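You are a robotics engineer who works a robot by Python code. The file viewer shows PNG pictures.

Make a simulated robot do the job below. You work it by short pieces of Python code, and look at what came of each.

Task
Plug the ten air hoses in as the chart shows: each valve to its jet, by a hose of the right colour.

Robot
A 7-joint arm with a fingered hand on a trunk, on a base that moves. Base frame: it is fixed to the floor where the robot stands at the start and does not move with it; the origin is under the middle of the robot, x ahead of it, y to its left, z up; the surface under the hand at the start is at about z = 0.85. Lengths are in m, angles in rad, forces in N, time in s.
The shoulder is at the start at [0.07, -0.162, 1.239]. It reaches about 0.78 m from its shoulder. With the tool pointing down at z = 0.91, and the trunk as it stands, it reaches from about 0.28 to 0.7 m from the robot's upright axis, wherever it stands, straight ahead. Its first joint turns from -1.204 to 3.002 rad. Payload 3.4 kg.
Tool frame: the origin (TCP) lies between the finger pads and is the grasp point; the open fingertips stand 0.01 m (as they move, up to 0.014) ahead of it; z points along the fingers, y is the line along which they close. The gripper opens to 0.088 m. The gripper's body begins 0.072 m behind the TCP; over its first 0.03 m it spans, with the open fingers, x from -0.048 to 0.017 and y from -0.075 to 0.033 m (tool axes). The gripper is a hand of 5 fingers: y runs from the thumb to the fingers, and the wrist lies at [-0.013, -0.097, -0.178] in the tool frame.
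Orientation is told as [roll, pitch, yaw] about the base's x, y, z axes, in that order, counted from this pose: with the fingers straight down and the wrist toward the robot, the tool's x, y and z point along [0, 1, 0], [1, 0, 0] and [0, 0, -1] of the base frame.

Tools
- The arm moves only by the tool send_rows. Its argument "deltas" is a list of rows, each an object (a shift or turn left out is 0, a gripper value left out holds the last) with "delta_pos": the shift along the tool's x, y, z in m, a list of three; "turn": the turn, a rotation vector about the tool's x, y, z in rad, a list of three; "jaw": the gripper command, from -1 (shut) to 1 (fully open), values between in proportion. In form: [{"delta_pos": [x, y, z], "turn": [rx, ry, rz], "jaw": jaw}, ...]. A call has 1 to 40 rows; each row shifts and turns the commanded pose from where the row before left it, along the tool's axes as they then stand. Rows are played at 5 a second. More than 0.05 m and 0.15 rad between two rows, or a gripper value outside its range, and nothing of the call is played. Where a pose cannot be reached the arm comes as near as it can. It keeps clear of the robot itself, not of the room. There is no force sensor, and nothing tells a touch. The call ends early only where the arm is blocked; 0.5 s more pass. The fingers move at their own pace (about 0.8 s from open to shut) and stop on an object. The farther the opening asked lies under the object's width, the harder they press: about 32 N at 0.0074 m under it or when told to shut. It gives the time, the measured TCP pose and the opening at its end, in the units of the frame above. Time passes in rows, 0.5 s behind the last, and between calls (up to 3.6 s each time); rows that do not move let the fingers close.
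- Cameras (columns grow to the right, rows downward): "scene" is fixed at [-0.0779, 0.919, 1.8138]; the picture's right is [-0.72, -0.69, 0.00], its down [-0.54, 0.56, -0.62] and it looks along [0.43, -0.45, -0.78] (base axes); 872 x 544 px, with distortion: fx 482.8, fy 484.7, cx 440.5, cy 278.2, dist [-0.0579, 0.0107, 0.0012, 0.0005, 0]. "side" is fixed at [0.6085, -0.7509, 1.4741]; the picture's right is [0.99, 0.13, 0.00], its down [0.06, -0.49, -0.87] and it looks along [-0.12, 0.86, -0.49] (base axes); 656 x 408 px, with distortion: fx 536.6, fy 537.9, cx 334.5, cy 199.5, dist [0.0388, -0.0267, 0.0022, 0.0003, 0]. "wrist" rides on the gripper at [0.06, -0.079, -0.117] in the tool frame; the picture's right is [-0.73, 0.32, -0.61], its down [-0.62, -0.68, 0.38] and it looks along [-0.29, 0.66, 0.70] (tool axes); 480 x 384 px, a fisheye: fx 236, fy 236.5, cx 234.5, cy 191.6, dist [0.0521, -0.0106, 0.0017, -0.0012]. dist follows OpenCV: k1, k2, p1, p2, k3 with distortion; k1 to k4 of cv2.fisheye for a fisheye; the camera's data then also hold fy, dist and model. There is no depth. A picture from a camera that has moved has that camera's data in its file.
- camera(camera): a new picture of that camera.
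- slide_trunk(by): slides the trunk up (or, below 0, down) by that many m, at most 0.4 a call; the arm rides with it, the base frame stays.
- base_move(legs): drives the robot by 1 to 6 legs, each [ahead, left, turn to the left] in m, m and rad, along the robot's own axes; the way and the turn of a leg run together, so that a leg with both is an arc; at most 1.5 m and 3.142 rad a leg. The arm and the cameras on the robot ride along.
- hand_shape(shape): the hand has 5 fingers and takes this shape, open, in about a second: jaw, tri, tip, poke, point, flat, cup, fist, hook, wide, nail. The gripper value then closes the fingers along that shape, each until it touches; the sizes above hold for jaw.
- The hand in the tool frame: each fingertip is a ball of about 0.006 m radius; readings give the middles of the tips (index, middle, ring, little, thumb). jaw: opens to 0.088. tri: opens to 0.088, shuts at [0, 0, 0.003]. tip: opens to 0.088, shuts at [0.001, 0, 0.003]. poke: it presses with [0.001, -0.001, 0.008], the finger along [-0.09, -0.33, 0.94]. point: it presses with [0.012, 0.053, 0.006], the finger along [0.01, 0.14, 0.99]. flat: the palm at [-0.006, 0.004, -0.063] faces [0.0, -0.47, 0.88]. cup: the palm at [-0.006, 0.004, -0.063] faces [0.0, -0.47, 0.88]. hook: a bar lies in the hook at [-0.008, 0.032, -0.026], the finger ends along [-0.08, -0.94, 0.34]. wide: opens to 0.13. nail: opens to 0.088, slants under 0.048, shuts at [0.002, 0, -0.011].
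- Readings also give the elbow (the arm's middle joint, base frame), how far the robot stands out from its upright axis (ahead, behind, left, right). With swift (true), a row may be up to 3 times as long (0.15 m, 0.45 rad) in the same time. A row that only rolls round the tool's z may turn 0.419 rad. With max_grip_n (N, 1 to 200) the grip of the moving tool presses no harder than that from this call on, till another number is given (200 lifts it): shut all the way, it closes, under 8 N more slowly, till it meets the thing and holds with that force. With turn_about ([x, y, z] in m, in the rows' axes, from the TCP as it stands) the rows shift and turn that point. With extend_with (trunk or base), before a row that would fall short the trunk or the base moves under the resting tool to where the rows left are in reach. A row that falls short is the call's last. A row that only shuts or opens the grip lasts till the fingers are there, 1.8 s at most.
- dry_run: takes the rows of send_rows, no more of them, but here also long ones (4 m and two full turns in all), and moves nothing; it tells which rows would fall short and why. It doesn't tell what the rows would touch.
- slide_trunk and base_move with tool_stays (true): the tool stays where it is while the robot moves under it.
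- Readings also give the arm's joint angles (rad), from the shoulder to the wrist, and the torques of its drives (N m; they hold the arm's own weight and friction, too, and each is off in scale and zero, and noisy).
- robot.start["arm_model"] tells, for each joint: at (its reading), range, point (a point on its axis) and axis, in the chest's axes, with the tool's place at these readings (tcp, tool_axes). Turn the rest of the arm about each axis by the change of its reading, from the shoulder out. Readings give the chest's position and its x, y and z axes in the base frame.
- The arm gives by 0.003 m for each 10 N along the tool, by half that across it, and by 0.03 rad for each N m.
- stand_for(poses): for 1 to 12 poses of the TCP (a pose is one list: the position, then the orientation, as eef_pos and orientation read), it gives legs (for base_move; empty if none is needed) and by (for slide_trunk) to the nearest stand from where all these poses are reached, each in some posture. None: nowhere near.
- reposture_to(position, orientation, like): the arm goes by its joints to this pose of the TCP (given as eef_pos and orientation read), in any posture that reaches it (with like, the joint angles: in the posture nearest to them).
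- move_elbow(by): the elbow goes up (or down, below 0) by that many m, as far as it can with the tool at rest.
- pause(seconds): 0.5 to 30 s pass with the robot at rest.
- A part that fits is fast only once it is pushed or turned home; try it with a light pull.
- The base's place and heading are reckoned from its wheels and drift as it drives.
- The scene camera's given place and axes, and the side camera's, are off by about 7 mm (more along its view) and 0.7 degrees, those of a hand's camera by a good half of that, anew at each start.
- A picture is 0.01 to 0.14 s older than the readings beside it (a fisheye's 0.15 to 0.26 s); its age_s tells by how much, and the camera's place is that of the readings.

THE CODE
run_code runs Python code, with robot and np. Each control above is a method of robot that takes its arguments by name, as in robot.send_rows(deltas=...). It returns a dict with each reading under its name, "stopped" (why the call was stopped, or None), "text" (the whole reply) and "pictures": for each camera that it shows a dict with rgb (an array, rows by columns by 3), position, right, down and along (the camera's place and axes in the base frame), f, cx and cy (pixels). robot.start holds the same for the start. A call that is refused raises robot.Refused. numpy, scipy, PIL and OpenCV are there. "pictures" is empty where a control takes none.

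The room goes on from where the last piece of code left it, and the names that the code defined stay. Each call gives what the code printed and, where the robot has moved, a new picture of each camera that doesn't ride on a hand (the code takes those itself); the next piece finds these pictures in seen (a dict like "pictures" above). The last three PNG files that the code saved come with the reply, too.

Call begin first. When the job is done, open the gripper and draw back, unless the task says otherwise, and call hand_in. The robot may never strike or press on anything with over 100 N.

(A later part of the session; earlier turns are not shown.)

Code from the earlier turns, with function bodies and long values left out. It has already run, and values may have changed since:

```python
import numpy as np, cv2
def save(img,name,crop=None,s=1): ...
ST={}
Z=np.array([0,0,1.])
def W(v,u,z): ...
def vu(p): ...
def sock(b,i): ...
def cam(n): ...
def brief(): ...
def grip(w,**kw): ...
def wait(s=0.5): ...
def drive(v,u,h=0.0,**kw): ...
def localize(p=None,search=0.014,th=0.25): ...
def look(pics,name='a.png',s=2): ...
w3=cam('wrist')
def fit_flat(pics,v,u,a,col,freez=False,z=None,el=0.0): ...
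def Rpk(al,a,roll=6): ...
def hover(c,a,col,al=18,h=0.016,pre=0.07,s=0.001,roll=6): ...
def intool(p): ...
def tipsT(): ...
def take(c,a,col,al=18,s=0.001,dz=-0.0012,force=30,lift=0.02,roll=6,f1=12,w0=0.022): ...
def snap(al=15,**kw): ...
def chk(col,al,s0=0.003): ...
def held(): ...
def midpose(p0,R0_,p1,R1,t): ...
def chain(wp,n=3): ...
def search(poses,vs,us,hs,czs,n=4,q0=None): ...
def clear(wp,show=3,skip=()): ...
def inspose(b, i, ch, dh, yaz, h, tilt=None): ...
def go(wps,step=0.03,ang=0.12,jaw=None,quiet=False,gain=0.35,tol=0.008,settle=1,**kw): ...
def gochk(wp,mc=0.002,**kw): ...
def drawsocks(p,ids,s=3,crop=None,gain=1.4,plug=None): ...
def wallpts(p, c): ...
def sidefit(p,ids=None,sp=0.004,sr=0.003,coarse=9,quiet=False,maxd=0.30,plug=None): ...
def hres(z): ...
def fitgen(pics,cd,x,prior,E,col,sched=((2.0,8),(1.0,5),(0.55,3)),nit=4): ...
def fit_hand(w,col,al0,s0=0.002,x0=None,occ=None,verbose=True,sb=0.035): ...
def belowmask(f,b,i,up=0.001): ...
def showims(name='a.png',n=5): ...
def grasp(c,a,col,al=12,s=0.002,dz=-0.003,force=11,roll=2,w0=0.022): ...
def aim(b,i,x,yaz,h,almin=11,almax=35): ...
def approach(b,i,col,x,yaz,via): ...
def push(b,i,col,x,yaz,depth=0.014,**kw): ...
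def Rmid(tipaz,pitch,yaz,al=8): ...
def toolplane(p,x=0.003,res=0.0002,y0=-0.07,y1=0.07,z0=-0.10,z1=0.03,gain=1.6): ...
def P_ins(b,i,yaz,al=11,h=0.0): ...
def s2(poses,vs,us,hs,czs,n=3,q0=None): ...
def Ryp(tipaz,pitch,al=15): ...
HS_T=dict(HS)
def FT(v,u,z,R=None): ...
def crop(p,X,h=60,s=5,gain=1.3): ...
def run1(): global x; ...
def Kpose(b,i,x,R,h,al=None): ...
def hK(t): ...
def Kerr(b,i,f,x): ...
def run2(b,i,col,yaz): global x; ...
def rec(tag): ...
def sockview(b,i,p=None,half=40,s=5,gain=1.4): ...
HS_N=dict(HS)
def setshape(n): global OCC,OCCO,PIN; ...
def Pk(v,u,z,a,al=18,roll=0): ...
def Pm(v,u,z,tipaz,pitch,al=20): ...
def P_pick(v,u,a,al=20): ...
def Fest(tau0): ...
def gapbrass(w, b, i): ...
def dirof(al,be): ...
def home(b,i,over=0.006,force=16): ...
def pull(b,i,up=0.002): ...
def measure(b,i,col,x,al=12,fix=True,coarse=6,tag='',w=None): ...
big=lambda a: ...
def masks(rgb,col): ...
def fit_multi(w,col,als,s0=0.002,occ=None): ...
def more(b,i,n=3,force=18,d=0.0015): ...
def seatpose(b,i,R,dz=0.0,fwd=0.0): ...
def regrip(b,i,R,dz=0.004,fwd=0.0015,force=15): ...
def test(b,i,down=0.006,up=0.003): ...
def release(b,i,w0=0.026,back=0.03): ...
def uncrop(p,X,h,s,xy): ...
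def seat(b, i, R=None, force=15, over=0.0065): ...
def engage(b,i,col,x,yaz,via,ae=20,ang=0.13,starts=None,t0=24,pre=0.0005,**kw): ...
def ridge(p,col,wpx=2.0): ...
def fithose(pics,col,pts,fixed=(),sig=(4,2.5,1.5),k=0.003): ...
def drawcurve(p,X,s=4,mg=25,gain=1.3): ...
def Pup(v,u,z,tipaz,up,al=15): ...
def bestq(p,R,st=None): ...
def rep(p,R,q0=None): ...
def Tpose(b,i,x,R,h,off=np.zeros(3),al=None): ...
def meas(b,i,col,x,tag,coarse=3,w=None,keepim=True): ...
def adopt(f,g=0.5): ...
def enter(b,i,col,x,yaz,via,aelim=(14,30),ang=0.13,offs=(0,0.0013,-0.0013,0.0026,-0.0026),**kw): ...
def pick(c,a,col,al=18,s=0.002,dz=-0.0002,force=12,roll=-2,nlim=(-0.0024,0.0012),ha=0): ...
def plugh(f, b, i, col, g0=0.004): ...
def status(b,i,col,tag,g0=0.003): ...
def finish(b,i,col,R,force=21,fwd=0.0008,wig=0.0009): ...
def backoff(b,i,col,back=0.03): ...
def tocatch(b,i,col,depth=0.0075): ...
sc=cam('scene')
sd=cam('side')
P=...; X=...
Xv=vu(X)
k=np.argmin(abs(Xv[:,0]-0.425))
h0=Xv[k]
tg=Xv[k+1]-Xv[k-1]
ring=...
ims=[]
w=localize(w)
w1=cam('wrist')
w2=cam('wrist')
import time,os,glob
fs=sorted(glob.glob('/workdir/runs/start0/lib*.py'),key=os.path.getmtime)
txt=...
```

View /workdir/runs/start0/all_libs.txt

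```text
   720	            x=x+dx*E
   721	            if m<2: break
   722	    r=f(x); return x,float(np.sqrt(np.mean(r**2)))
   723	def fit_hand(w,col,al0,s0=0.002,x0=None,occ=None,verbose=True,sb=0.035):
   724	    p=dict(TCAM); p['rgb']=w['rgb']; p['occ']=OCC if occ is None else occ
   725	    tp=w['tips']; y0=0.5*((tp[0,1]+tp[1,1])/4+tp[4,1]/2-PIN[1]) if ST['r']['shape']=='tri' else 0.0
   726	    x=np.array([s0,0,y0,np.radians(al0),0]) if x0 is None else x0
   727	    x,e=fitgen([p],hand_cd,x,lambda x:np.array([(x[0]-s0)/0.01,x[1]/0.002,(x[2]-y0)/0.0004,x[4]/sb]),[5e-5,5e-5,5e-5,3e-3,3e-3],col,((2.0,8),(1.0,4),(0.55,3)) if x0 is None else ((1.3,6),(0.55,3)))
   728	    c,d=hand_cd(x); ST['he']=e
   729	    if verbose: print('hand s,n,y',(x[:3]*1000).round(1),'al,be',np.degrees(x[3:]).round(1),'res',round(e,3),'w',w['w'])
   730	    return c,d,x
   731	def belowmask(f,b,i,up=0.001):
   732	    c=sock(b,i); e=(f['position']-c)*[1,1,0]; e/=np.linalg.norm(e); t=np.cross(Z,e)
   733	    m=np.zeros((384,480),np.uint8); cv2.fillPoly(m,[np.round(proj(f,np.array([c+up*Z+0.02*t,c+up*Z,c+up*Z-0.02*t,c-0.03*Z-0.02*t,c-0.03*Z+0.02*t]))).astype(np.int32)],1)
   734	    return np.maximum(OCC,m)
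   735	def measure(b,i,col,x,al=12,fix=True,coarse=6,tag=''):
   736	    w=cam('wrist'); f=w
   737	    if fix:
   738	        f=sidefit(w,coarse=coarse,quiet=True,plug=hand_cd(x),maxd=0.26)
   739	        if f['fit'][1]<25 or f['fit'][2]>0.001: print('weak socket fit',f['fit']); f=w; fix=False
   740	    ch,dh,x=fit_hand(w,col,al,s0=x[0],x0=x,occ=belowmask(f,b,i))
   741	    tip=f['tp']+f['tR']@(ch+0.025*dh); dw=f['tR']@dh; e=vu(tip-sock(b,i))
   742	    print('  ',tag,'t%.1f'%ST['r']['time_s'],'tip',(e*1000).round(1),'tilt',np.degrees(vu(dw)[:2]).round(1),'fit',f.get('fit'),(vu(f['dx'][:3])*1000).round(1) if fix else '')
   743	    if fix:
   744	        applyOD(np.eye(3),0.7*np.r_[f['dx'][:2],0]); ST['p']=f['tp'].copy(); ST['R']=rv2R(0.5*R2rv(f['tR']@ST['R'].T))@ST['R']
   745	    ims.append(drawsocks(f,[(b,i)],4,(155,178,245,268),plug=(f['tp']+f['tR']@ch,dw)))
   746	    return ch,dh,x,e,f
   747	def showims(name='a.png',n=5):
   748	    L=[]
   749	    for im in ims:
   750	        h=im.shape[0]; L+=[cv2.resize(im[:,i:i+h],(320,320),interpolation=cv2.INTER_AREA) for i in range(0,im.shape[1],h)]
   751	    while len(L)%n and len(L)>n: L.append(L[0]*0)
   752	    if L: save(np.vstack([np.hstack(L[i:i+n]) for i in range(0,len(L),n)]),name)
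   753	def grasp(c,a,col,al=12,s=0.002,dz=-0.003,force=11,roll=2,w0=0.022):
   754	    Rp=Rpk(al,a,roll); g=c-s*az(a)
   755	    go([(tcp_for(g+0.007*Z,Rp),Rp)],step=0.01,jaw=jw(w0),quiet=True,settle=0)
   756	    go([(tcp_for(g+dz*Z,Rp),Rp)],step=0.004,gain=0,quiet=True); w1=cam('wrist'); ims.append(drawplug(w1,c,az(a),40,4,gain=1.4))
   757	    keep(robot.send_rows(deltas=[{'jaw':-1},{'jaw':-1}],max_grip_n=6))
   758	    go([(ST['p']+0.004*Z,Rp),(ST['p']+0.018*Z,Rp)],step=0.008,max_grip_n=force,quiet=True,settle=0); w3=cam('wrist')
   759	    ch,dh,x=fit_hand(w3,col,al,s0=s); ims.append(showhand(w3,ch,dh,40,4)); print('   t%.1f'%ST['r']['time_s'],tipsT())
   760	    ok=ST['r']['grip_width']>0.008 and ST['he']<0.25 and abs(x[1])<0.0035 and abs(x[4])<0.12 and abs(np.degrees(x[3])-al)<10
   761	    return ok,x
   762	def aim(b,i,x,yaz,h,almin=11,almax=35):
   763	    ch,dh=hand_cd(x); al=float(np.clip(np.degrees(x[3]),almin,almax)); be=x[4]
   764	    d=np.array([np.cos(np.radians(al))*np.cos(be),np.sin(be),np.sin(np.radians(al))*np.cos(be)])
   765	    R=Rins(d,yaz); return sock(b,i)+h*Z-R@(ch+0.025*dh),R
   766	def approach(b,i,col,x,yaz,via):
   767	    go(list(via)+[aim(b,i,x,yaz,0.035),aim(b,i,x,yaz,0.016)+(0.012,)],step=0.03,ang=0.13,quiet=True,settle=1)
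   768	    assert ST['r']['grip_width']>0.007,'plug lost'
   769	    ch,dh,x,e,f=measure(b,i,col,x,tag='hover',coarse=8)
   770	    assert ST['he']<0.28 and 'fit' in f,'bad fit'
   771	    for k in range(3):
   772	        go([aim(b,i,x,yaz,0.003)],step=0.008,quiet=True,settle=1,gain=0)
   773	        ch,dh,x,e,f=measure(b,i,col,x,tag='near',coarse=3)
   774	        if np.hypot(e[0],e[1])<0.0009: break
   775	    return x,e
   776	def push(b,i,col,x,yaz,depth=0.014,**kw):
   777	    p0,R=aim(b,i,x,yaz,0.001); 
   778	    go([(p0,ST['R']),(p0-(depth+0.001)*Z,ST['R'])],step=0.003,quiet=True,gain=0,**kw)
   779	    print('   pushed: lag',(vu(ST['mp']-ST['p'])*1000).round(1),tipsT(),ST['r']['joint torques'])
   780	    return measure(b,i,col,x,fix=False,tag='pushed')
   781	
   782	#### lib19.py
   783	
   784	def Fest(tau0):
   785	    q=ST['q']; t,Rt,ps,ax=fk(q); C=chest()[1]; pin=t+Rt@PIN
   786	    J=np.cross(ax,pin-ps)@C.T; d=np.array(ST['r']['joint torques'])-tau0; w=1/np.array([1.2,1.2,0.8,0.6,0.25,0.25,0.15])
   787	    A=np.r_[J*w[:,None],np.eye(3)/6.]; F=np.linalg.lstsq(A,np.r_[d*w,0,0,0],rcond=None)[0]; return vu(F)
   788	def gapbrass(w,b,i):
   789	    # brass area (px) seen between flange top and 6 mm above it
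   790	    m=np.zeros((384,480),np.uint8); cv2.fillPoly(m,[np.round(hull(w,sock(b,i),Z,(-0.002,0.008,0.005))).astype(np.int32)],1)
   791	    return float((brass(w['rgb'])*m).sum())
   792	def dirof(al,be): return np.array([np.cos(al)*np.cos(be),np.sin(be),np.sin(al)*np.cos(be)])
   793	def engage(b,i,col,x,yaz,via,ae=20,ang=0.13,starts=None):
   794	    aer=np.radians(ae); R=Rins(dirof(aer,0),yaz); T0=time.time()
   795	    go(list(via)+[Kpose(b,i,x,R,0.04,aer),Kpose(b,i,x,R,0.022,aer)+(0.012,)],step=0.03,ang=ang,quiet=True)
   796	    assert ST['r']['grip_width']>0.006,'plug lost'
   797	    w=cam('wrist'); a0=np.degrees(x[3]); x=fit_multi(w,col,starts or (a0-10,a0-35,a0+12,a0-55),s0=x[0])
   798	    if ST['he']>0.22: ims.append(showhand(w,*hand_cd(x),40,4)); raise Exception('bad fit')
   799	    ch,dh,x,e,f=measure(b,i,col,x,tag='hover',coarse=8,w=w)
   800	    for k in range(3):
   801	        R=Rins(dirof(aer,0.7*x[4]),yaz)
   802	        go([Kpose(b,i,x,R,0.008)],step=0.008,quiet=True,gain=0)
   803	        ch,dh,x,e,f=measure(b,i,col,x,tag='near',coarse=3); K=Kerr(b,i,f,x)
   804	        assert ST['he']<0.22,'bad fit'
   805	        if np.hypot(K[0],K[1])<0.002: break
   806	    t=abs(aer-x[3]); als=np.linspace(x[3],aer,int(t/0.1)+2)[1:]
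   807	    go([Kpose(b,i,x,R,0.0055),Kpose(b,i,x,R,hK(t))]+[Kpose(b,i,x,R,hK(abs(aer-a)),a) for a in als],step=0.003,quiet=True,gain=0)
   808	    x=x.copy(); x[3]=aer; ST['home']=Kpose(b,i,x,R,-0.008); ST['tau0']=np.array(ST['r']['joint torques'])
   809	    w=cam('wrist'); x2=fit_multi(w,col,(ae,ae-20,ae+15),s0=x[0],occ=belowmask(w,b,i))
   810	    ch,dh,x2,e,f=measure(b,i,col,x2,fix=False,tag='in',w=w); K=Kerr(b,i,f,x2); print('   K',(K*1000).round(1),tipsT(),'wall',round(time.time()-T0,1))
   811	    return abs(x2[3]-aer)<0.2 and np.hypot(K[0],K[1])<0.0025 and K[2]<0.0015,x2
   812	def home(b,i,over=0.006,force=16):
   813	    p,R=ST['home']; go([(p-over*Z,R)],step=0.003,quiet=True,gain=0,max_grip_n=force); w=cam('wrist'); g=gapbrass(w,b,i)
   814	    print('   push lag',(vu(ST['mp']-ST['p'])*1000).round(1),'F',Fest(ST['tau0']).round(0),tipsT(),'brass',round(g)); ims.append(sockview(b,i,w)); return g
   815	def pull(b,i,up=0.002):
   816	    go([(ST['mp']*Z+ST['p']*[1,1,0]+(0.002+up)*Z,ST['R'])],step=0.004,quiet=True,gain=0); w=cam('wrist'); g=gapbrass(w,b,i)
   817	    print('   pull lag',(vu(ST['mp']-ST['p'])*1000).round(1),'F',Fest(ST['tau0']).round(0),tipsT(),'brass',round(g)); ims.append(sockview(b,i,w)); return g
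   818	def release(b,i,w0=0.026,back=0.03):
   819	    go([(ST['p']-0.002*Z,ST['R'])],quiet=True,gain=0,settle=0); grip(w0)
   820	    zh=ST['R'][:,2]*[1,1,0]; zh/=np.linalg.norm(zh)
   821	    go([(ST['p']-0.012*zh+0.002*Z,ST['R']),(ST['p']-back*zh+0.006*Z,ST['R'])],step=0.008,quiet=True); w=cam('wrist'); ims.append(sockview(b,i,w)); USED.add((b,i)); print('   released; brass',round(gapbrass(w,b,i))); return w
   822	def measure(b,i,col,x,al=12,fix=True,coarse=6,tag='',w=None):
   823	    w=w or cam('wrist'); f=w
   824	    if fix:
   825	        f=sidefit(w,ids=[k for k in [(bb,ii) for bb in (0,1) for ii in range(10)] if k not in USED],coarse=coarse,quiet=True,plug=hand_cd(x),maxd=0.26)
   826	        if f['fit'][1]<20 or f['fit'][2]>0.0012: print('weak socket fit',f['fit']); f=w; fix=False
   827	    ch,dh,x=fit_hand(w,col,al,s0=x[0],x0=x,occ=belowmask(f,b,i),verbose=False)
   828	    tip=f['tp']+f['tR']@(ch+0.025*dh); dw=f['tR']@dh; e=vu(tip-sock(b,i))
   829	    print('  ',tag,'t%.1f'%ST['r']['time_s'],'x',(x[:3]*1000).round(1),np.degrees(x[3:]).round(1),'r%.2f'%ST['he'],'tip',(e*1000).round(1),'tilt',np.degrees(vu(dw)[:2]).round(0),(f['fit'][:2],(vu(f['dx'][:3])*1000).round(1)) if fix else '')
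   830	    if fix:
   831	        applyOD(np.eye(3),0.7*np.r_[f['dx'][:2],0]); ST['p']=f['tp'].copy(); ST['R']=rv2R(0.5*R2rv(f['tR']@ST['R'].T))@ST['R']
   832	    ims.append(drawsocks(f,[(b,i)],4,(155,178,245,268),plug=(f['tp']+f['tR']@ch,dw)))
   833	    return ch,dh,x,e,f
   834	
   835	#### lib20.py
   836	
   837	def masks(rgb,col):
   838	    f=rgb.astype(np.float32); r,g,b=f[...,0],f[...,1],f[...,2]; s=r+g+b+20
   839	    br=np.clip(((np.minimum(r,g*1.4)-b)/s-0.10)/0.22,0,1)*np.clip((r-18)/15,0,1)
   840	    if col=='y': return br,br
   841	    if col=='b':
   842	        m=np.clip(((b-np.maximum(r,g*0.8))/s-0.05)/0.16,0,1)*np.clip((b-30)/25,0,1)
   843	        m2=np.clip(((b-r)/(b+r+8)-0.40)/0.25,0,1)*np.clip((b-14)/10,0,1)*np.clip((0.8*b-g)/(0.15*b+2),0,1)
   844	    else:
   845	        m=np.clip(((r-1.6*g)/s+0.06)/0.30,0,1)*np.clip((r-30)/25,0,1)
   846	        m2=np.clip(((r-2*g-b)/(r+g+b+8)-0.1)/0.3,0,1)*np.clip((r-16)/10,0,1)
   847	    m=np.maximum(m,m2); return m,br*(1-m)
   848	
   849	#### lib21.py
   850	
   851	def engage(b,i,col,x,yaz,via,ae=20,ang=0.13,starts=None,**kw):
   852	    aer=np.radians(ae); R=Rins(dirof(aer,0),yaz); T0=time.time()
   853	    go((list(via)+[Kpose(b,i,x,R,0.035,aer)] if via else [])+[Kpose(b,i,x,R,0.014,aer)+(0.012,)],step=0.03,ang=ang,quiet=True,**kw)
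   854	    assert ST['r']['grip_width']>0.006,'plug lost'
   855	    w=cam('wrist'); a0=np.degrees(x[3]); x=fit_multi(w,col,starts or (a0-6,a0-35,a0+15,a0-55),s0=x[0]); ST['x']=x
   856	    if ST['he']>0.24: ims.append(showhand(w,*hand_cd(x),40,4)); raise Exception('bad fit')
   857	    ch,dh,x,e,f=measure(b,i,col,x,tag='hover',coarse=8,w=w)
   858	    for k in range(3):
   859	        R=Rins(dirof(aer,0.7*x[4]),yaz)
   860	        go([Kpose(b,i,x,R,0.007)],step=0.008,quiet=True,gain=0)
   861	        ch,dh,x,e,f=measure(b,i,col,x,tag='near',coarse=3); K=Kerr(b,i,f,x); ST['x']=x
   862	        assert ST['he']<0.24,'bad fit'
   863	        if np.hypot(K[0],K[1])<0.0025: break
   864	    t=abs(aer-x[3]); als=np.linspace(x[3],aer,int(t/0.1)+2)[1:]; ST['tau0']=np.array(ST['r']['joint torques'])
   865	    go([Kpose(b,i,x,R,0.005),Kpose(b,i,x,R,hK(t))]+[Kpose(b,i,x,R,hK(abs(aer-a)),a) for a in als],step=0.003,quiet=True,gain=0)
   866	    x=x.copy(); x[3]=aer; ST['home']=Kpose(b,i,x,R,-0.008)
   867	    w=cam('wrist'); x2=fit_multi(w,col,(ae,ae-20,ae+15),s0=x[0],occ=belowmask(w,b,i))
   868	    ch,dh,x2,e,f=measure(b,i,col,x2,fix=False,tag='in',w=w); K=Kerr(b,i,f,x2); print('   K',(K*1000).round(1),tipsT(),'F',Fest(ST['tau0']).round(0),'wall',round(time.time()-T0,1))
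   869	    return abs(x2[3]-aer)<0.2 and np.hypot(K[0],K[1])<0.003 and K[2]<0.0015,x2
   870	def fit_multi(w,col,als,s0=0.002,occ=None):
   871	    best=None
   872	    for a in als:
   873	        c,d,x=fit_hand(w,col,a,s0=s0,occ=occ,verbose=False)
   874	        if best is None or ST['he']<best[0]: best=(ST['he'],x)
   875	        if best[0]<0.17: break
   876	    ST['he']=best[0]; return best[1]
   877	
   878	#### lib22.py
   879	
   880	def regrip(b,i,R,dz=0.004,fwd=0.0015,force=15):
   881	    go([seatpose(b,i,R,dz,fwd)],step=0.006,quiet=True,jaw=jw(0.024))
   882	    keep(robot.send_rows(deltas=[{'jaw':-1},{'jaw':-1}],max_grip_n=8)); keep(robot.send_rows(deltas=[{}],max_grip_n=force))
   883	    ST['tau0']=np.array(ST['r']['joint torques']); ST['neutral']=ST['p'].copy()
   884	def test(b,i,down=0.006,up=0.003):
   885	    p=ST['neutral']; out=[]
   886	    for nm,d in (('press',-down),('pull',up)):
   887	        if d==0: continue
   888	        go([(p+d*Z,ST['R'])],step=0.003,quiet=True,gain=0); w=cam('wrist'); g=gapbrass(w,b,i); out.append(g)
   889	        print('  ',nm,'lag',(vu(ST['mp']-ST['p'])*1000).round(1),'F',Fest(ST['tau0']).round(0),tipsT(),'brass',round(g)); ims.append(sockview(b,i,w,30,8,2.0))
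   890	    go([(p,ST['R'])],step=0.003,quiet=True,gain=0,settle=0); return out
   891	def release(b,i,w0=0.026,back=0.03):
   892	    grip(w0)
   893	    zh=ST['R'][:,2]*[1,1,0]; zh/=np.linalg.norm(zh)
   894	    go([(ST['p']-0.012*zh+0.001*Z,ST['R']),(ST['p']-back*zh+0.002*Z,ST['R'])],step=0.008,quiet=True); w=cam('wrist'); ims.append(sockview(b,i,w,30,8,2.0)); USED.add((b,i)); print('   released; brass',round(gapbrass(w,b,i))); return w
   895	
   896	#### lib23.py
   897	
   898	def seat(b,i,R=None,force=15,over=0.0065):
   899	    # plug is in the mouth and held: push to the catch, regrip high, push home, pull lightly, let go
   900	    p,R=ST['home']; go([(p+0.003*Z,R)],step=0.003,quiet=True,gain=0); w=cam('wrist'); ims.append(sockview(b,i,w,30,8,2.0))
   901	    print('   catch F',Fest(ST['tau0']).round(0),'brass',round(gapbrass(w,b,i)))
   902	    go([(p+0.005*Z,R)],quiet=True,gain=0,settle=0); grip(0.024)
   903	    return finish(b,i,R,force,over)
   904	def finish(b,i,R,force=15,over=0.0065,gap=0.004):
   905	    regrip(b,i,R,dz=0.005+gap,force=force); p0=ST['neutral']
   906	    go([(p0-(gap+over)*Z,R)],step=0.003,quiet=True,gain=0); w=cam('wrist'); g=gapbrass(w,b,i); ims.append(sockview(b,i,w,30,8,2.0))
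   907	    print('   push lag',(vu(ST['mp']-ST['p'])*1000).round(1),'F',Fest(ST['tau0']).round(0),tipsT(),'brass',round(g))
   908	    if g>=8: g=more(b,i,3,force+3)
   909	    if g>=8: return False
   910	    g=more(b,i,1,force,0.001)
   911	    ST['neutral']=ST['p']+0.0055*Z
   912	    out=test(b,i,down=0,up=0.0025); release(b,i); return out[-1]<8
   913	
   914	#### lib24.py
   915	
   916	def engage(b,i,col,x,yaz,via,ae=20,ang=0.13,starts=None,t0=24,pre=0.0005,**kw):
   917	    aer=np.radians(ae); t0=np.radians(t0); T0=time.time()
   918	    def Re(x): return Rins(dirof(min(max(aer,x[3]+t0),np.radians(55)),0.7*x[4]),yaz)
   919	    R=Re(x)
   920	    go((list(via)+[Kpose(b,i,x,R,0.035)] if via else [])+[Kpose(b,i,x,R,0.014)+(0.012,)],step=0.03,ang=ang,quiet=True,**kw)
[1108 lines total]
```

View /workdir/runs/start0/all_libs.txt

```text
   920	    go((list(via)+[Kpose(b,i,x,R,0.035)] if via else [])+[Kpose(b,i,x,R,0.014)+(0.012,)],step=0.03,ang=ang,quiet=True,**kw)
   921	    assert ST['r']['grip_width']>0.006,'plug lost'
   922	    w=cam('wrist'); a0=np.degrees(x[3]); x=fit_multi(w,col,starts or (a0-3,a0-30,a0+18,a0-55),s0=x[0]); ST['x']=x
   923	    if ST['he']>0.24: ims.append(showhand(w,*hand_cd(x),40,4)); raise Exception('bad fit')
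   924	    ch,dh,x,e,f=measure(b,i,col,x,tag='hover',coarse=8,w=w)
   925	    for k in range(3):
   926	        R=Re(x); go([Kpose(b,i,x,R,0.007)],step=0.008,quiet=True,gain=0)
   927	        ch,dh,x,e,f=measure(b,i,col,x,tag='near',coarse=3); K=Kerr(b,i,f,x); ST['x']=x
   928	        assert ST['he']<0.24,'bad fit'
   929	        if np.hypot(K[0],K[1])<0.002: break
   930	    ah=np.arcsin(-(R.T@Z)[2]); t=ah-x[3]; n=int(max(abs(t),abs(ah-aer))/0.1)+1; ST['tau0']=np.array(ST['r']['joint torques'])
   931	    wp=[Kpose(b,i,x,R,0.0045),Kpose(b,i,x,R,hK(abs(t))-pre)]
   932	    for k in range(1,n+1):
   933	        a=k/n; Rk=Rins(dirof(ah+(aer-ah)*a,0.7*x[4]),yaz); wp.append(Kpose(b,i,x,Rk,hK(abs(t)*(1-a))-pre,x[3]+(aer-x[3])*a))
   934	    go(wp,step=0.0035,quiet=True,gain=0); R=Rk
   935	    x=x.copy(); x[3]=aer; ST['home']=Kpose(b,i,x,R,-0.008)
   936	    w=cam('wrist'); x2=fit_multi(w,col,(ae,ae-20,ae+15),s0=x[0],occ=belowmask(w,b,i))
   937	    ch,dh,x2,e,f=measure(b,i,col,x2,fix=False,tag='in',w=w); K=Kerr(b,i,f,x2); ST['x']=x2
   938	    print('   K',(K*1000).round(1),tipsT(),'F',Fest(ST['tau0']).round(0),'brass',round(gapbrass(w,b,i)),'wall',round(time.time()-T0,1))
   939	    return abs(x2[3]-aer)<0.2 and np.hypot(K[0],K[1])<0.0035 and K[2]<0.0012,x2
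   940	
   941	#### lib25.py
   942	
   943	from scipy.interpolate import CubicSpline
   944	def ridge(p,col,wpx=2.0):
   945	    m=masks(p['rgb'],col)[0]
   946	    if p.get('name')=='wrist': m=m*(1-OCCO)
   947	    return m
   948	def fithose(pics,col,pts,fixed=(),sig=(4,2.5,1.5),k=0.003):
   949	    P=np.array([W(*q) for q in pts]); n=len(P); ts=np.linspace(0,n-1,8*(n-1)+1); Bm=CubicSpline(np.arange(n),np.eye(n),bc_type='natural')(ts)
   950	    Ms=[ridge(p,col) for p in pics]
   951	    for s in sig:
   952	      for rep in range(2):
   953	        X=Bm@P; obs=[]
   954	        for p,m in zip(pics,Ms):
   955	            uv=proj(p,X); t=np.gradient(uv,axis=0); t/=np.linalg.norm(t,axis=1)[:,None]+1e-9; nn=np.c_[-t[:,1],t[:,0]]
   956	            rad=0.00325*p['f']/np.linalg.norm(X-p['position'],axis=1); o=np.linspace(-1,1,25)[None,:]*(rad[:,None]+2*s)
   957	            q=(uv[:,None]+o[...,None]*nn[:,None]).astype(np.float32); v=cv2.remap(m,q[...,0],q[...,1],cv2.INTER_LINEAR)
   958	            wsum=v.sum(1)*(o[:,1]-o[:,0]); off=(v*o).sum(1)/(v.sum(1)+1e-6); ok=(wsum>0.7*rad)&(wsum<3.2*rad+1)
   959	            obs.append((p,ok,uv+off[:,None]*nn,nn))
   960	        P0=P.copy()
   961	        def f(x):
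   962	            Q=x.reshape(-1,3); X=Bm@Q; r=[((proj(p,X[ok])-tg[ok])*nn[ok]).sum(1) for p,ok,tg,nn in obs if ok.any()]
   963	            return np.r_[np.concatenate(r),((Q-P0)/0.01).ravel(),(np.diff(Q,2,axis=0)/0.02).ravel()]
   964	        P=least_squares(f,P.ravel(),loss='soft_l1',max_nfev=8,x_scale=0.001).x.reshape(-1,3)
   965	    return Bm@P,P
   966	def drawcurve(p,X,s=4,mg=25,gain=1.3):
   967	    uv=proj(p,X); H,Wd=p['rgb'].shape[:2]; x0,y0=np.clip(uv.min(0)-mg,0,[Wd-2,H-2]).astype(int); x1,y1=np.clip(uv.max(0)+mg,2,[Wd,H]).astype(int)
   968	    s=min(s*2,600/max(x1-x0,y1-y0)); im=cv2.resize(p['rgb'][y0:y1,x0:x1],None,fx=s,fy=s,interpolation=cv2.INTER_CUBIC); im=(255*(im/255.)**(1/gain)).astype(np.uint8)
   969	    for q in uv[::2]: cv2.circle(im,tuple(np.round((q-[x0,y0]+0.5)*s-0.5).astype(int)),1,(0,255,0),-1)
   970	    out=np.zeros((602,602,3),np.uint8); out[:im.shape[0],:im.shape[1]]=im; return out
   971	
   972	#### lib26.py
   973	
   974	SEEDS2=[np.array(s,float) for s in ([0,1.2,-0.6,1.7,0.3,-0.8,1.4],[0,1.2,-1.0,1.4,-0.8,0.9,1.2],[0,0.6,-0.5,1.3,-0.3,0.6,-0.6],[0.3,0.5,-0.8,1.3,-1.3,-0.7,0.6],[0.8,0.7,-0.5,1.6,1.0,-0.8,1.4],[0,1.6,-0.8,2.0,1.2,-0.5,0.6])]
   975	def bestq(p,R,st=None):
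   976	    st=st or curstand(); L=[ikst(p,R,st,s,it=40) for s in SEEDS2]
   977	    L.sort(key=lambda t:-(min(t[0],0.6)-0.03*abs(t[1][4])-0.03*abs(t[1][6]-0.6))); return L[0]
   978	def rep(p,R,q0=None):
   979	    if q0 is None:
   980	        sc,q0=bestq(p,R); assert sc>0.0,('unreachable',sc)
   981	    repost(p,R,q0)
   982	
   983	#### lib27.py
   984	
   985	def enter(b,i,col,x,yaz,via,ae=20,tries=3,**kw):
   986	    for k in range(tries):
   987	        ok,x=engage(b,i,col,x,yaz,via if k==0 else [],ae=ae,**kw)
   988	        if ok: return True,x
   989	        go([(ST['p']+0.010*Z,ST['R'])],step=0.006,quiet=True,settle=0,gain=0); print('   not in; lifted')
   990	        if x[0]<-0.006 or ST['r']['grip_width']<0.006: break
   991	    return False,x
   992	
   993	#### lib28.py
   994	
   995	HS_T.update({'thip':((0,-0.0215,-0.013),0.007),'thmcp':((0.001,-0.029,-0.041),0.009),'thb':((0.003,-0.024,-0.062),0.014),'idip':((0.002,0.021,-0.007),0.006),'ipip':((0.005,0.028,-0.028),0.007),
   996	 'mdip':((-0.007,0.004,-0.026),0.006),'mpip':((-0.008,0.028,-0.027),0.007)})
   997	YB=0.0
   998	def Tpose(b,i,x,R,h,off=np.zeros(3),al=None):
   999	    xx=x.copy()
  1000	    if al is not None: xx[3]=al
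  1001	    ch,dh=hand_cd(xx); return (sock(b,i)+off+(h+0.002)*Z-R@(ch+0.023*dh),R)
  1002	def meas(b,i,col,x,tag,coarse=3,w=None,keepim=True):
  1003	    w=w or cam('wrist')
  1004	    f=sidefit(w,coarse=coarse,quiet=True,plug=hand_cd(x),maxd=0.24); good=f['fit'][1]>=18 and f['fit'][2]<0.0012
  1005	    if not good: print('weak socket fit',f['fit']); f=w
  1006	    ch,dh,x=fit_hand(w,col,0,s0=x[0],x0=x,occ=belowmask(f,b,i),verbose=False); ST['x']=x
  1007	    e=f['tp']+f['tR']@(ch+0.023*dh)-sock(b,i)-0.002*Z; dw=f['tR']@dh
  1008	    ray=(sock(b,i)-f['position'])*[1,1,0]; ray/=np.linalg.norm(ray); ST['ray']=ray
  1009	    print('  ',tag,'t%.1f'%ST['r']['time_s'],(x[:3]*1000).round(1),np.degrees(x[3:]).round(0),'r%.2f'%ST['he'],'e',(vu(e)*1000).round(1),'ray %.1f side %.1f'%(e@ray*1000,e@np.cross(Z,ray)*1000),'tilt',np.degrees(vu(dw)[:2]).round(0),f.get('fit',[0,0])[1],(vu(f['dx'][:3])*1000).round(1) if good else '')
  1010	    if keepim: ims.append(drawsocks(f,[(b,i)],4,(155,178,245,268),plug=(f['tp']+f['tR']@ch,dw)))
  1011	    return x,e,f,good
  1012	def adopt(f,g=0.5):
  1013	    applyOD(np.eye(3),g*np.r_[f['dx'][:2],0]); ST['p']=f['tp'].copy(); ST['R']=rv2R(0.5*R2rv(f['tR']@ST['R'].T))@ST['R']
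  1014	def enter(b,i,col,x,yaz,via,aelim=(14,30),ang=0.13,offs=(0,0.0013,-0.0013,0.0026,-0.0026),**kw):
  1015	    def AE(x): return np.radians(np.clip(np.degrees(x[3]),*aelim))
  1016	    def Re(x): return Rins(dirof(AE(x),0.7*x[4]),yaz)
  1017	    R=Re(x)
  1018	    go((list(via)+[Tpose(b,i,x,R,0.032)] if via else [])+[Tpose(b,i,x,R,0.012)+(0.012,)],step=0.03,ang=ang,quiet=True,**kw)
  1019	    w=cam('wrist'); a0=np.degrees(x[3]); x=fit_multi(w,col,(a0-3,a0-30,a0+18,a0-55),s0=x[0]); ST['x']=x
  1020	    if ST['he']>0.24: ims.append(showhand(w,*hand_cd(x),40,4)); print('bad fit / plug lost',ST['r']['grip_width']); return False,x
  1021	    x,e,f,good=meas(b,i,col,x,'hover',8,w)
  1022	    if not good: return False,x
  1023	    adopt(f); R=Re(x); ae=AE(x); tl=ae-x[3]; h0=0.002+0.004*abs(np.sin(tl))
  1024	    go([Tpose(b,i,x,R,h0+0.001,BIAS*ST['ray'])],step=0.006,quiet=True,gain=0)
  1025	    for o in offs:
  1026	        for k in range(4):
  1027	            x,e,f,good=meas(b,i,col,x,'servo',keepim=False); d=(o+BIAS)*ST['ray']+h0*Z-e
  1028	            if ST['he']>0.24 or not good or abs(x[1])>0.005 or x[0]<-0.0065: print('grip or fit not good'); ims.append(showhand(f,*hand_cd(x),40,4)); return False,x
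  1029	            if np.hypot(d[0],d[1])<0.0007 or (k==3 and np.hypot(d[0],d[1])<0.0012): break
  1030	            go([(ST['p']+d*[0.85,0.85,0.7],R)],step=0.006,quiet=True,gain=0)
  1031	        ims.append(drawsocks(f,[(b,i)],4,(155,178,245,268),plug=(f['tp']+f['tR']@hand_cd(x)[0],f['tR']@hand_cd(x)[1])))
  1032	        ST['tau0']=np.array(ST['r']['joint torques']); ptop=ST['p']+d*[0.6,0.6,0]; tl=ae-x[3]
  1033	        p1=ptop-(e[2]+0.0025-0.003*abs(np.sin(tl)))*Z; wp=[(p1,R)]
  1034	        if abs(tl)>0.08:
  1035	            n=int(abs(tl)/0.1)+1; p00=Tpose(b,i,x,R,0)[0]
  1036	            wp+=[(p1+Tpose(b,i,x,R,0,al=x[3]+tl*k/n)[0]-p00-0.003*abs(np.sin(tl))*k/n*Z,R) for k in range(1,n+1)]
  1037	        go(wp,step=0.003,quiet=True,gain=0); xx=x.copy()
  1038	        if abs(tl)>0.08: xx[3]=ae
  1039	        for k in range(2):
  1040	            xx,e,f,good=meas(b,i,col,xx,'touch'); F=Fest(ST['tau0'])
  1041	            if e[2]<-0.0032 or (e[2]>-0.0012 and xx[0]<x[0]-0.0008) or k==1: break
  1042	            go([(ST['p']-0.002*Z,R)],quiet=True,gain=0)
  1043	        print('      F',F.round(0),'brass',round(gapbrass(f,b,i)))
  1044	        if e[2]<-0.0028:
  1045	            ST['home']=(ST['p']-(0.012+e[2])*Z,R); ST['inray']=e@ST['ray']; return True,xx
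  1046	        go([(ST['p']+(ptop[2]-ST['p'][2]+0.0005)*Z,R)],step=0.004,quiet=True,gain=0); x=xx
  1047	    go([(ST['p']+0.005*Z,R)],quiet=True,gain=0); return False,x
  1048	BIAS=0.0
  1049	def pick(c,a,col,al=18,s=0.002,dz=-0.0002,force=12,roll=-2,nlim=(-0.0024,0.0012),ha=0):
  1050	    for k in range(3):
  1051	        c2,a2,e,w=hover(c,a+ha,col,al=al,h=0.02,pre=0,s=s,roll=roll); ims.append(drawplug(w,c2,az(a2),40,4,gain=1.4))
  1052	        assert e<0.19 and np.linalg.norm(c2-c)<0.012,'plug not where expected'
  1053	        c,a=c2,a2
  1054	        ok,x=grasp(c,a+ha,col,al=al,s=s,dz=dz,force=force,roll=roll,w0=0.023)
  1055	        assert ST['he']<0.25,'no plug in hand'
  1056	        if nlim[0]<x[1]<nlim[1] and abs(x[4])<0.12 and -0.002<x[0]<0.007: return x
  1057	        print('   regrasp'); dz+=float(np.clip(-0.0008-x[1],-0.0015,0.0015))*0.7
  1058	        go([(ST['p']-0.0175*Z,ST['R'])],step=0.006,quiet=True,gain=0); grip(0.024); go([(ST['p']+0.02*Z,ST['R'])],step=0.01,quiet=True)
  1059	    raise Exception('no good grip')
  1060	
  1061	#### lib29.py
  1062	
  1063	def plugh(f,b,i,col,g0=0.004):
  1064	    # height of the body's front face over the flange, and lean, for a plug standing in the socket
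  1065	    p=dict(f); p['occ']=np.maximum(belowmask(f,b,i),OCCO if ST['r']['grip_width']>0.017 else OCC); c0=sock(b,i)
  1066	    def cd(x):
  1067	        d=-(Z+x[1]*V+x[2]*U); d/=np.linalg.norm(d); return c0-0.003*Z-(x[0]+0.016)*d+x[3]*np.cross(Z,ST['ray']),d
  1068	    ST['ray']=(c0-f['position'])*[1,1,0]; ST['ray']/=np.linalg.norm(ST['ray'])
  1069	    x,e=fitgen([p],cd,[g0,0,0,0],lambda x:np.array([(x[0]-g0)/0.02,x[1]/0.02,x[2]/0.02,x[3]/0.0005]),[5e-5,3e-3,3e-3,5e-5],col,((2,7),(0.8,4),(0.55,3)))
  1070	    return x[0],cd(x),e
  1071	def status(b,i,col,tag,g0=0.003):
  1072	    w=cam('wrist'); f=sidefit(w,coarse=5,quiet=True,maxd=0.24,plug=((sock(b,i)+0.016*Z-w['tp'])@w['tR'],-Z@w['tR']))
  1073	    good=f['fit'][1]>=18 and f['fit'][2]<0.0012
  1074	    if not good: f=w
  1075	    g,(c,d),e=plugh(f,b,i,col,g0); br=gapbrass(f,b,i); rel=(c-f['tp'])@f['tR']-PIN
  1076	    print('  ',tag,'t%.1f'%ST['r']['time_s'],'gap %.1f'%(g*1000),'r%.2f'%e,'brass',round(br),'rel',(rel*1000).round(1),'F',Fest(ST['tau0']).round(0),tipsT()[::2],f.get('fit',[0,0])[1])
  1077	    ims.append(drawplug(f,c,d,30,8,gain=2.0,center=sock(b,i)+0.008*Z)); return g,f,good,rel
  1078	def finish(b,i,col,R,force=21,fwd=0.0008,wig=0.0009):
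  1079	    if ST['r']['grip_width']<0.017: grip(0.024)
  1080	    go([seatpose(b,i,R,0.009,fwd)],step=0.006,quiet=True)
  1081	    g,f,good,rel=status(b,i,col,'open',0.005)
  1082	    if good: adopt(f)
  1083	    go([seatpose(b,i,R,max(g,0)+0.006,fwd)],step=0.006,quiet=True,gain=0)
  1084	    keep(robot.send_rows(deltas=[{'jaw':-1},{'jaw':-1}],max_grip_n=8)); ST['tau0']=np.array(ST['r']['joint torques']); p0=ST['p'].copy()
  1085	    D=max(g,0)+0.008; n=int(np.ceil(D/0.0018))
  1086	    wp=[(p0-D*k/n*Z+(wig*az(135*k) if 1<k<n else 0),R) for k in range(0,n+1)]
  1087	    go(wp,step=0.004,quiet=True,gain=0,max_grip_n=force); g,f,good,rel=status(b,i,col,'push',0.001)
  1088	    for k in range(2):
  1089	        if g<0.0008 or Fest(ST['tau0'])[2]<-26 or rel[0]<-0.005: break
  1090	        p1=ST['p']; go([(p1-0.001*Z+wig*az(40),R),(p1-0.002*Z-wig*az(40),R),(p1-0.003*Z,R)],step=0.004,quiet=True,gain=0); g,f,good,rel=status(b,i,col,'more',0.001)
  1091	    up=0.0055+max(0,-Fest(ST['tau0'])[2]-10)*0.0004
  1092	    if g<0.0008:
  1093	        go([(ST['p']+(up+0.003)*Z,R)],step=0.004,quiet=True,gain=0,max_grip_n=12); g,f,good,rel=status(b,i,col,'pull',0.0)
  1094	        go([(ST['p']-0.0025*Z,R)],quiet=True,gain=0,settle=0)
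  1095	    else: go([(ST['p']+up*Z,R)],step=0.004,quiet=True,gain=0,max_grip_n=12,settle=0)
  1096	    grip(0.024); USED.add((b,i)); return g<0.0008
  1097	def backoff(b,i,col,back=0.03):
  1098	    zh=ST['R'][:,2]*[1,1,0]; zh/=np.linalg.norm(zh)
  1099	    go([(ST['p']-0.012*zh+0.002*Z,ST['R'])],step=0.008,quiet=True); g=status(b,i,col,'free',0.0)[0]
  1100	    go([(ST['p']-(back-0.012)*zh+0.004*Z,ST['R'])],step=0.01,quiet=True,settle=0); return g
  1101	
  1102	#### lib30.py
  1103	
  1104	def tocatch(b,i,col,depth=0.0075):
  1105	    p,R=ST['home']; go([(p+(0.012-depth-0.002)*Z,R)],step=0.002,quiet=True,gain=0); g,f,good,rel=status(b,i,col,'catch',0.005)
  1106	    go([(ST['p']+0.002*Z,R)],quiet=True,gain=0,settle=0); grip(0.024); return g
  1107	
[1108 lines total]
```

```python
print(brief(), ST['r'].get('shape'))
print(ST['r']['joint torques'])
p0=ST['mp'].copy(); s1=sock(0,0)+0.03*Z
d=s1-p0; print(vu(d),np.linalg.norm(d)); d/=np.linalg.norm(d)
ST['p']=ST['p'].copy()
go([(ST['p']+0.035*d,ST['R'])],step=0.012,gain=0.35,tol=0.03)
w=cam('wrist'); sc=cam('scene'); sd=cam('side')
save(w['rgb'],'a.png',None,2); save(sc['rgb'],'b.png',(250,100,750,480),2.5); save(sd['rgb'],'c.png',None,2)
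```

```text
t900 vuz[0.4368, 0.2837, 0.9799] w0.0000 q[0.04, 1.34, -0.88, 1.74, 0.14, -0.47, 1.46] elb[0.38, 0.0, 1.34] base[-0.076, 0.097, 1.161] cz1.435  tip
[-0.78, 23.02, 1.46, -7.51, -0.29, -4.27, -0.63]
[-0.0928  0.1746 -0.0552] 0.20524133580414056
t903 vuz[0.4271, 0.3037, 0.9717] w0.0000 q[0.13, 1.26, -0.9, 1.72, 0.19, -0.55, 1.36] elb[0.38, 0.02, 1.32] base[-0.076, 0.097, 1.161] cz1.434  err [ 6.2 -9.8  1.2] 0.012
at 903 s; pictures: scene, side, a.png, b.png, c.png
```

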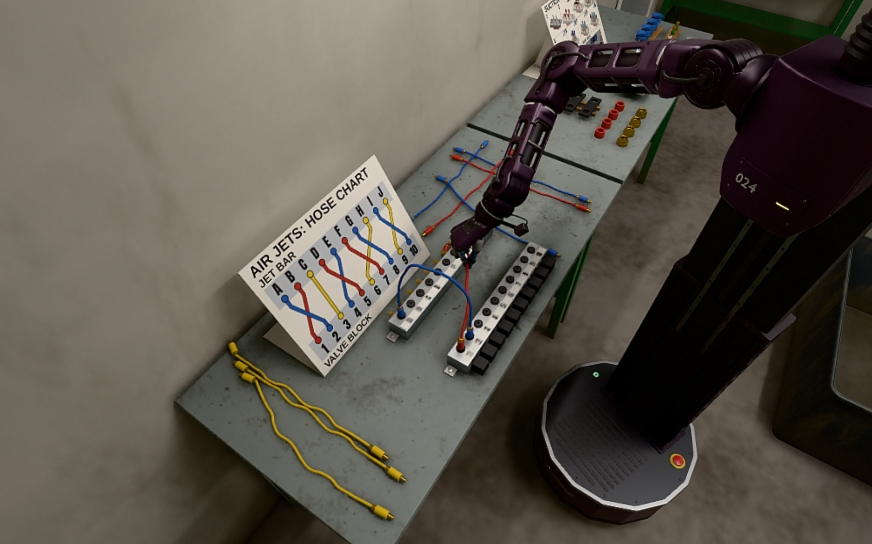

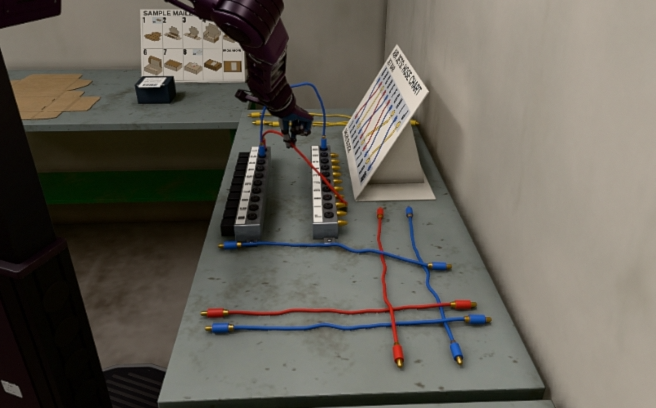

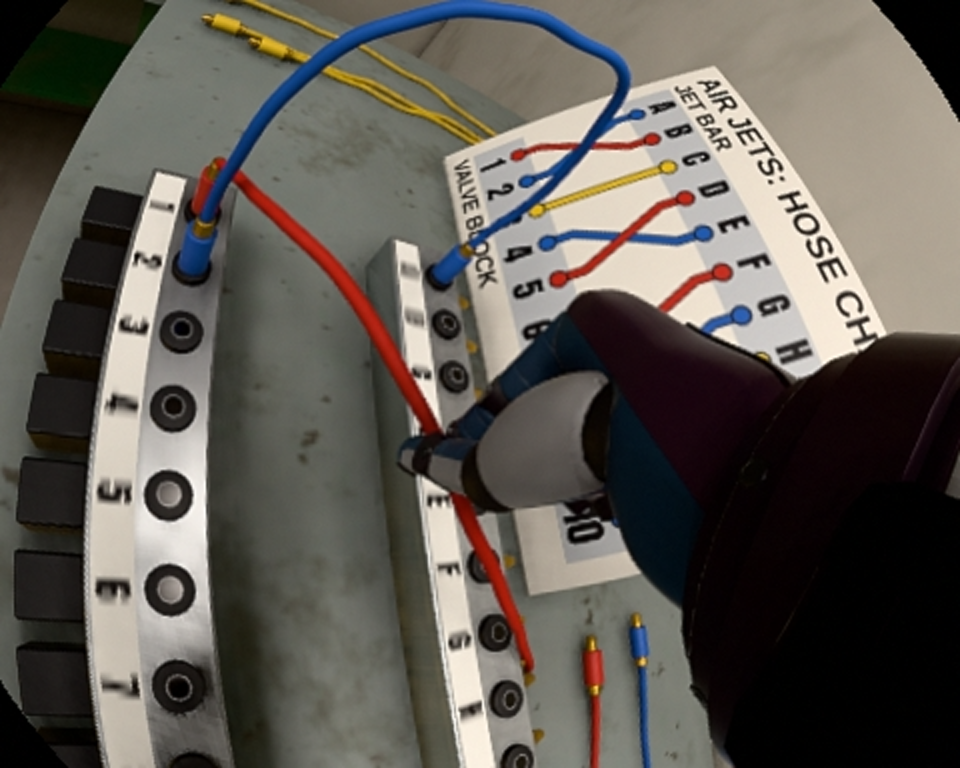

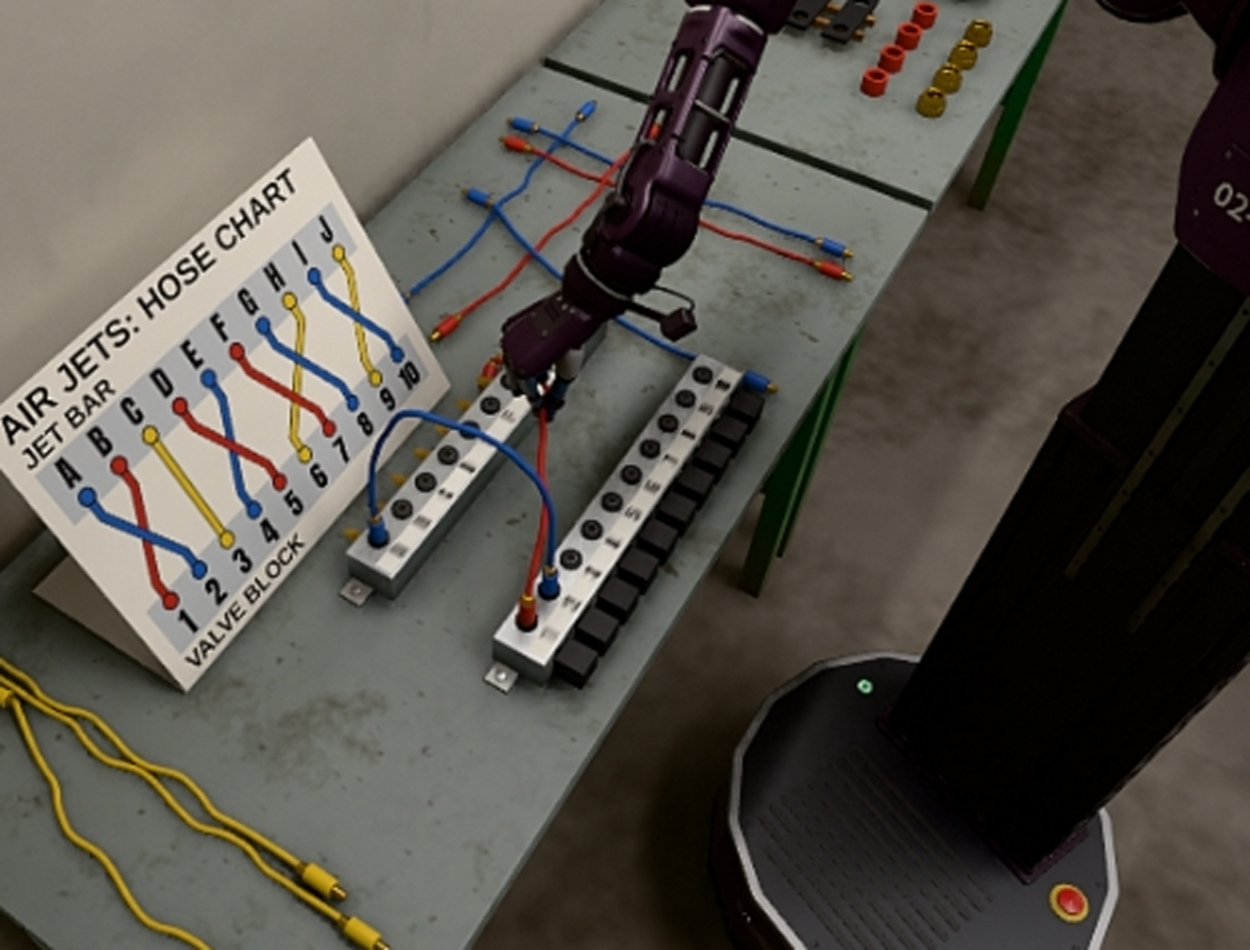

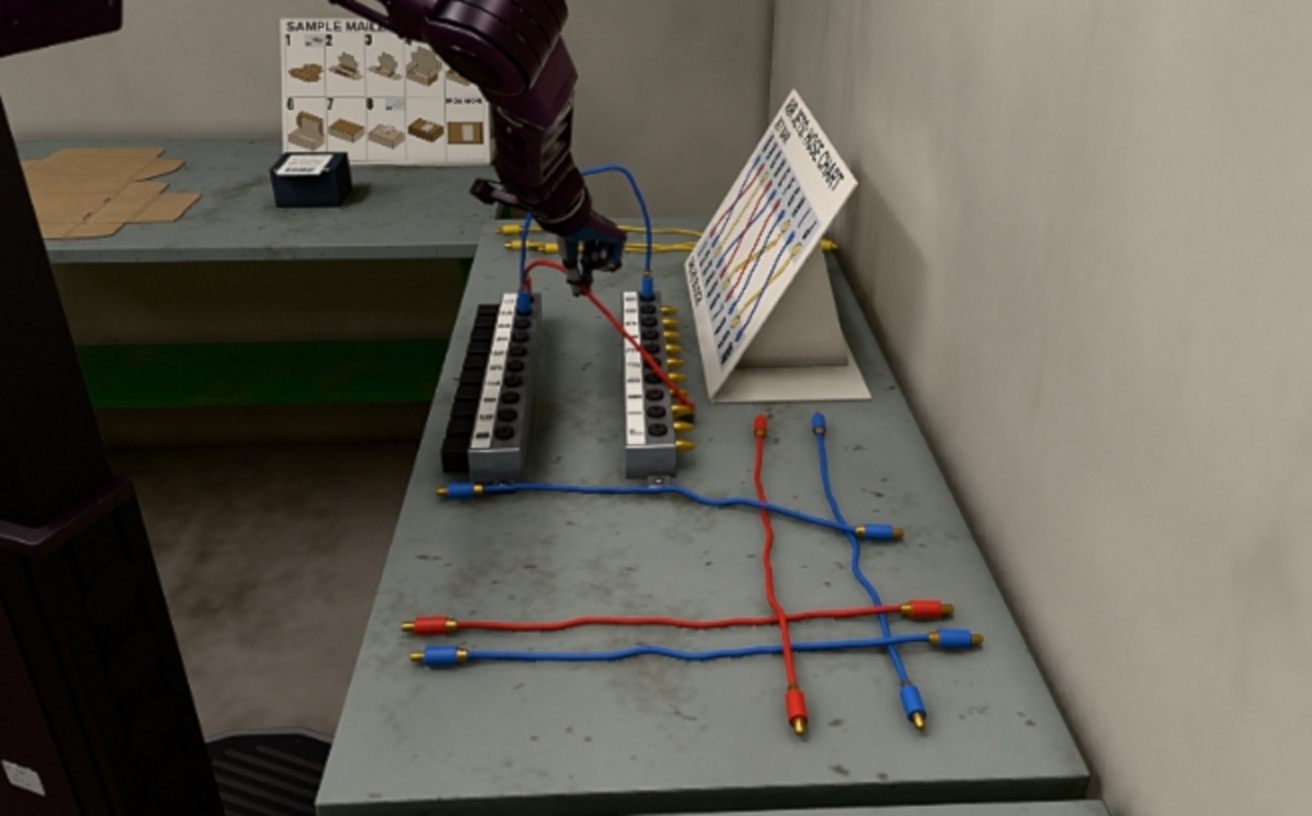

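```python
X=W(0.55,0.22,0.865)
save(np.hstack([crop(sc,X,40,8),crop(sd,X,40,8)]),'a.png')
X=sock(0,0)+0.015*Z
save(np.hstack([crop(sc,X,30,8),crop(sd,X,30,8),crop(w,X,30,8)]),'b.png')
print(tipsT(),ST['r']['fingertips'], vu(ST['mR'].T).round(2))
import dis
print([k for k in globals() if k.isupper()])
print(HS_T); print(HS_N if 'HS_N' in globals() else None)
```

```text
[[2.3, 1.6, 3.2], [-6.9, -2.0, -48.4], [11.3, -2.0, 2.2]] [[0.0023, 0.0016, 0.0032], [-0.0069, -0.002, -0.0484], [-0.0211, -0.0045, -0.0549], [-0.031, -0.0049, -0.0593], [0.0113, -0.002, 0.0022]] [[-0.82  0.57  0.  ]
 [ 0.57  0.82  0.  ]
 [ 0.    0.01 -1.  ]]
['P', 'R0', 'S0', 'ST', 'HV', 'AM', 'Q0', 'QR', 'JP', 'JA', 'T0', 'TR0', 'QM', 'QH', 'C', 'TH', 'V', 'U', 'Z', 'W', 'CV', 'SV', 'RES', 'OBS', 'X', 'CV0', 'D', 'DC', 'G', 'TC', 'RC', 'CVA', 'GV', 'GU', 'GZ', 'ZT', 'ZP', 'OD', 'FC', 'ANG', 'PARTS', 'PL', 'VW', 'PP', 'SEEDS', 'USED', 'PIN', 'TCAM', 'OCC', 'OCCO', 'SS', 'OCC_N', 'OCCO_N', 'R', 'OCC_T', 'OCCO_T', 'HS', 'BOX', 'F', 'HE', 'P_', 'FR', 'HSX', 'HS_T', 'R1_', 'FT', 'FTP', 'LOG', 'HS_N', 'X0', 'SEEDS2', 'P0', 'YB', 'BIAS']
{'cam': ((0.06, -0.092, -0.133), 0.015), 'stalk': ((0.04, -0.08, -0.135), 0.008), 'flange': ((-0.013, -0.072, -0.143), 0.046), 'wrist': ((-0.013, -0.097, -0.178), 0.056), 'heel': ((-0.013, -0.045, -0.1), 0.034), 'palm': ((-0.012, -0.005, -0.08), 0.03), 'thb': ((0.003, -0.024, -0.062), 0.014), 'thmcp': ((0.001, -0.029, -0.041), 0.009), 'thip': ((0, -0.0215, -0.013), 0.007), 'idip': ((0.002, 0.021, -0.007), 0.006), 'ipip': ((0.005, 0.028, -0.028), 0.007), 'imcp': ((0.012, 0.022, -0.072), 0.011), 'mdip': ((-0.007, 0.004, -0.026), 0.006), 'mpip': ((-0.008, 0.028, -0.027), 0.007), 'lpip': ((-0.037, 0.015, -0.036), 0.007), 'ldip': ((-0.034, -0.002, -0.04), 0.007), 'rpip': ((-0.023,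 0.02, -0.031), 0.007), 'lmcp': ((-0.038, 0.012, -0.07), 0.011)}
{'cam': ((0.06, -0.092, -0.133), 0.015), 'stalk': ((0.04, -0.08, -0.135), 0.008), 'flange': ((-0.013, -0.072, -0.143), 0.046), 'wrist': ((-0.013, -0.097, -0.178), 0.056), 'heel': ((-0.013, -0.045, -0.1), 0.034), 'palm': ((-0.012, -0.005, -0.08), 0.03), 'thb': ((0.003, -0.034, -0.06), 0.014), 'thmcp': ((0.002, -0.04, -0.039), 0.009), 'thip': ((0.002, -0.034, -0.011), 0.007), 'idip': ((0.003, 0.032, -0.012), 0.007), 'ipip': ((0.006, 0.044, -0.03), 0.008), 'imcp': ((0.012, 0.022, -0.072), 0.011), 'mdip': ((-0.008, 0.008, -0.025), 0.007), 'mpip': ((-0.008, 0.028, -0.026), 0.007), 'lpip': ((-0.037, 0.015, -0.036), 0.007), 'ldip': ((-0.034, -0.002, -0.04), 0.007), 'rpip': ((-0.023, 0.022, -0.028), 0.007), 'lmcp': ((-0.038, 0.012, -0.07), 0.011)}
at 903 s; pictures: a.png, b.png
```

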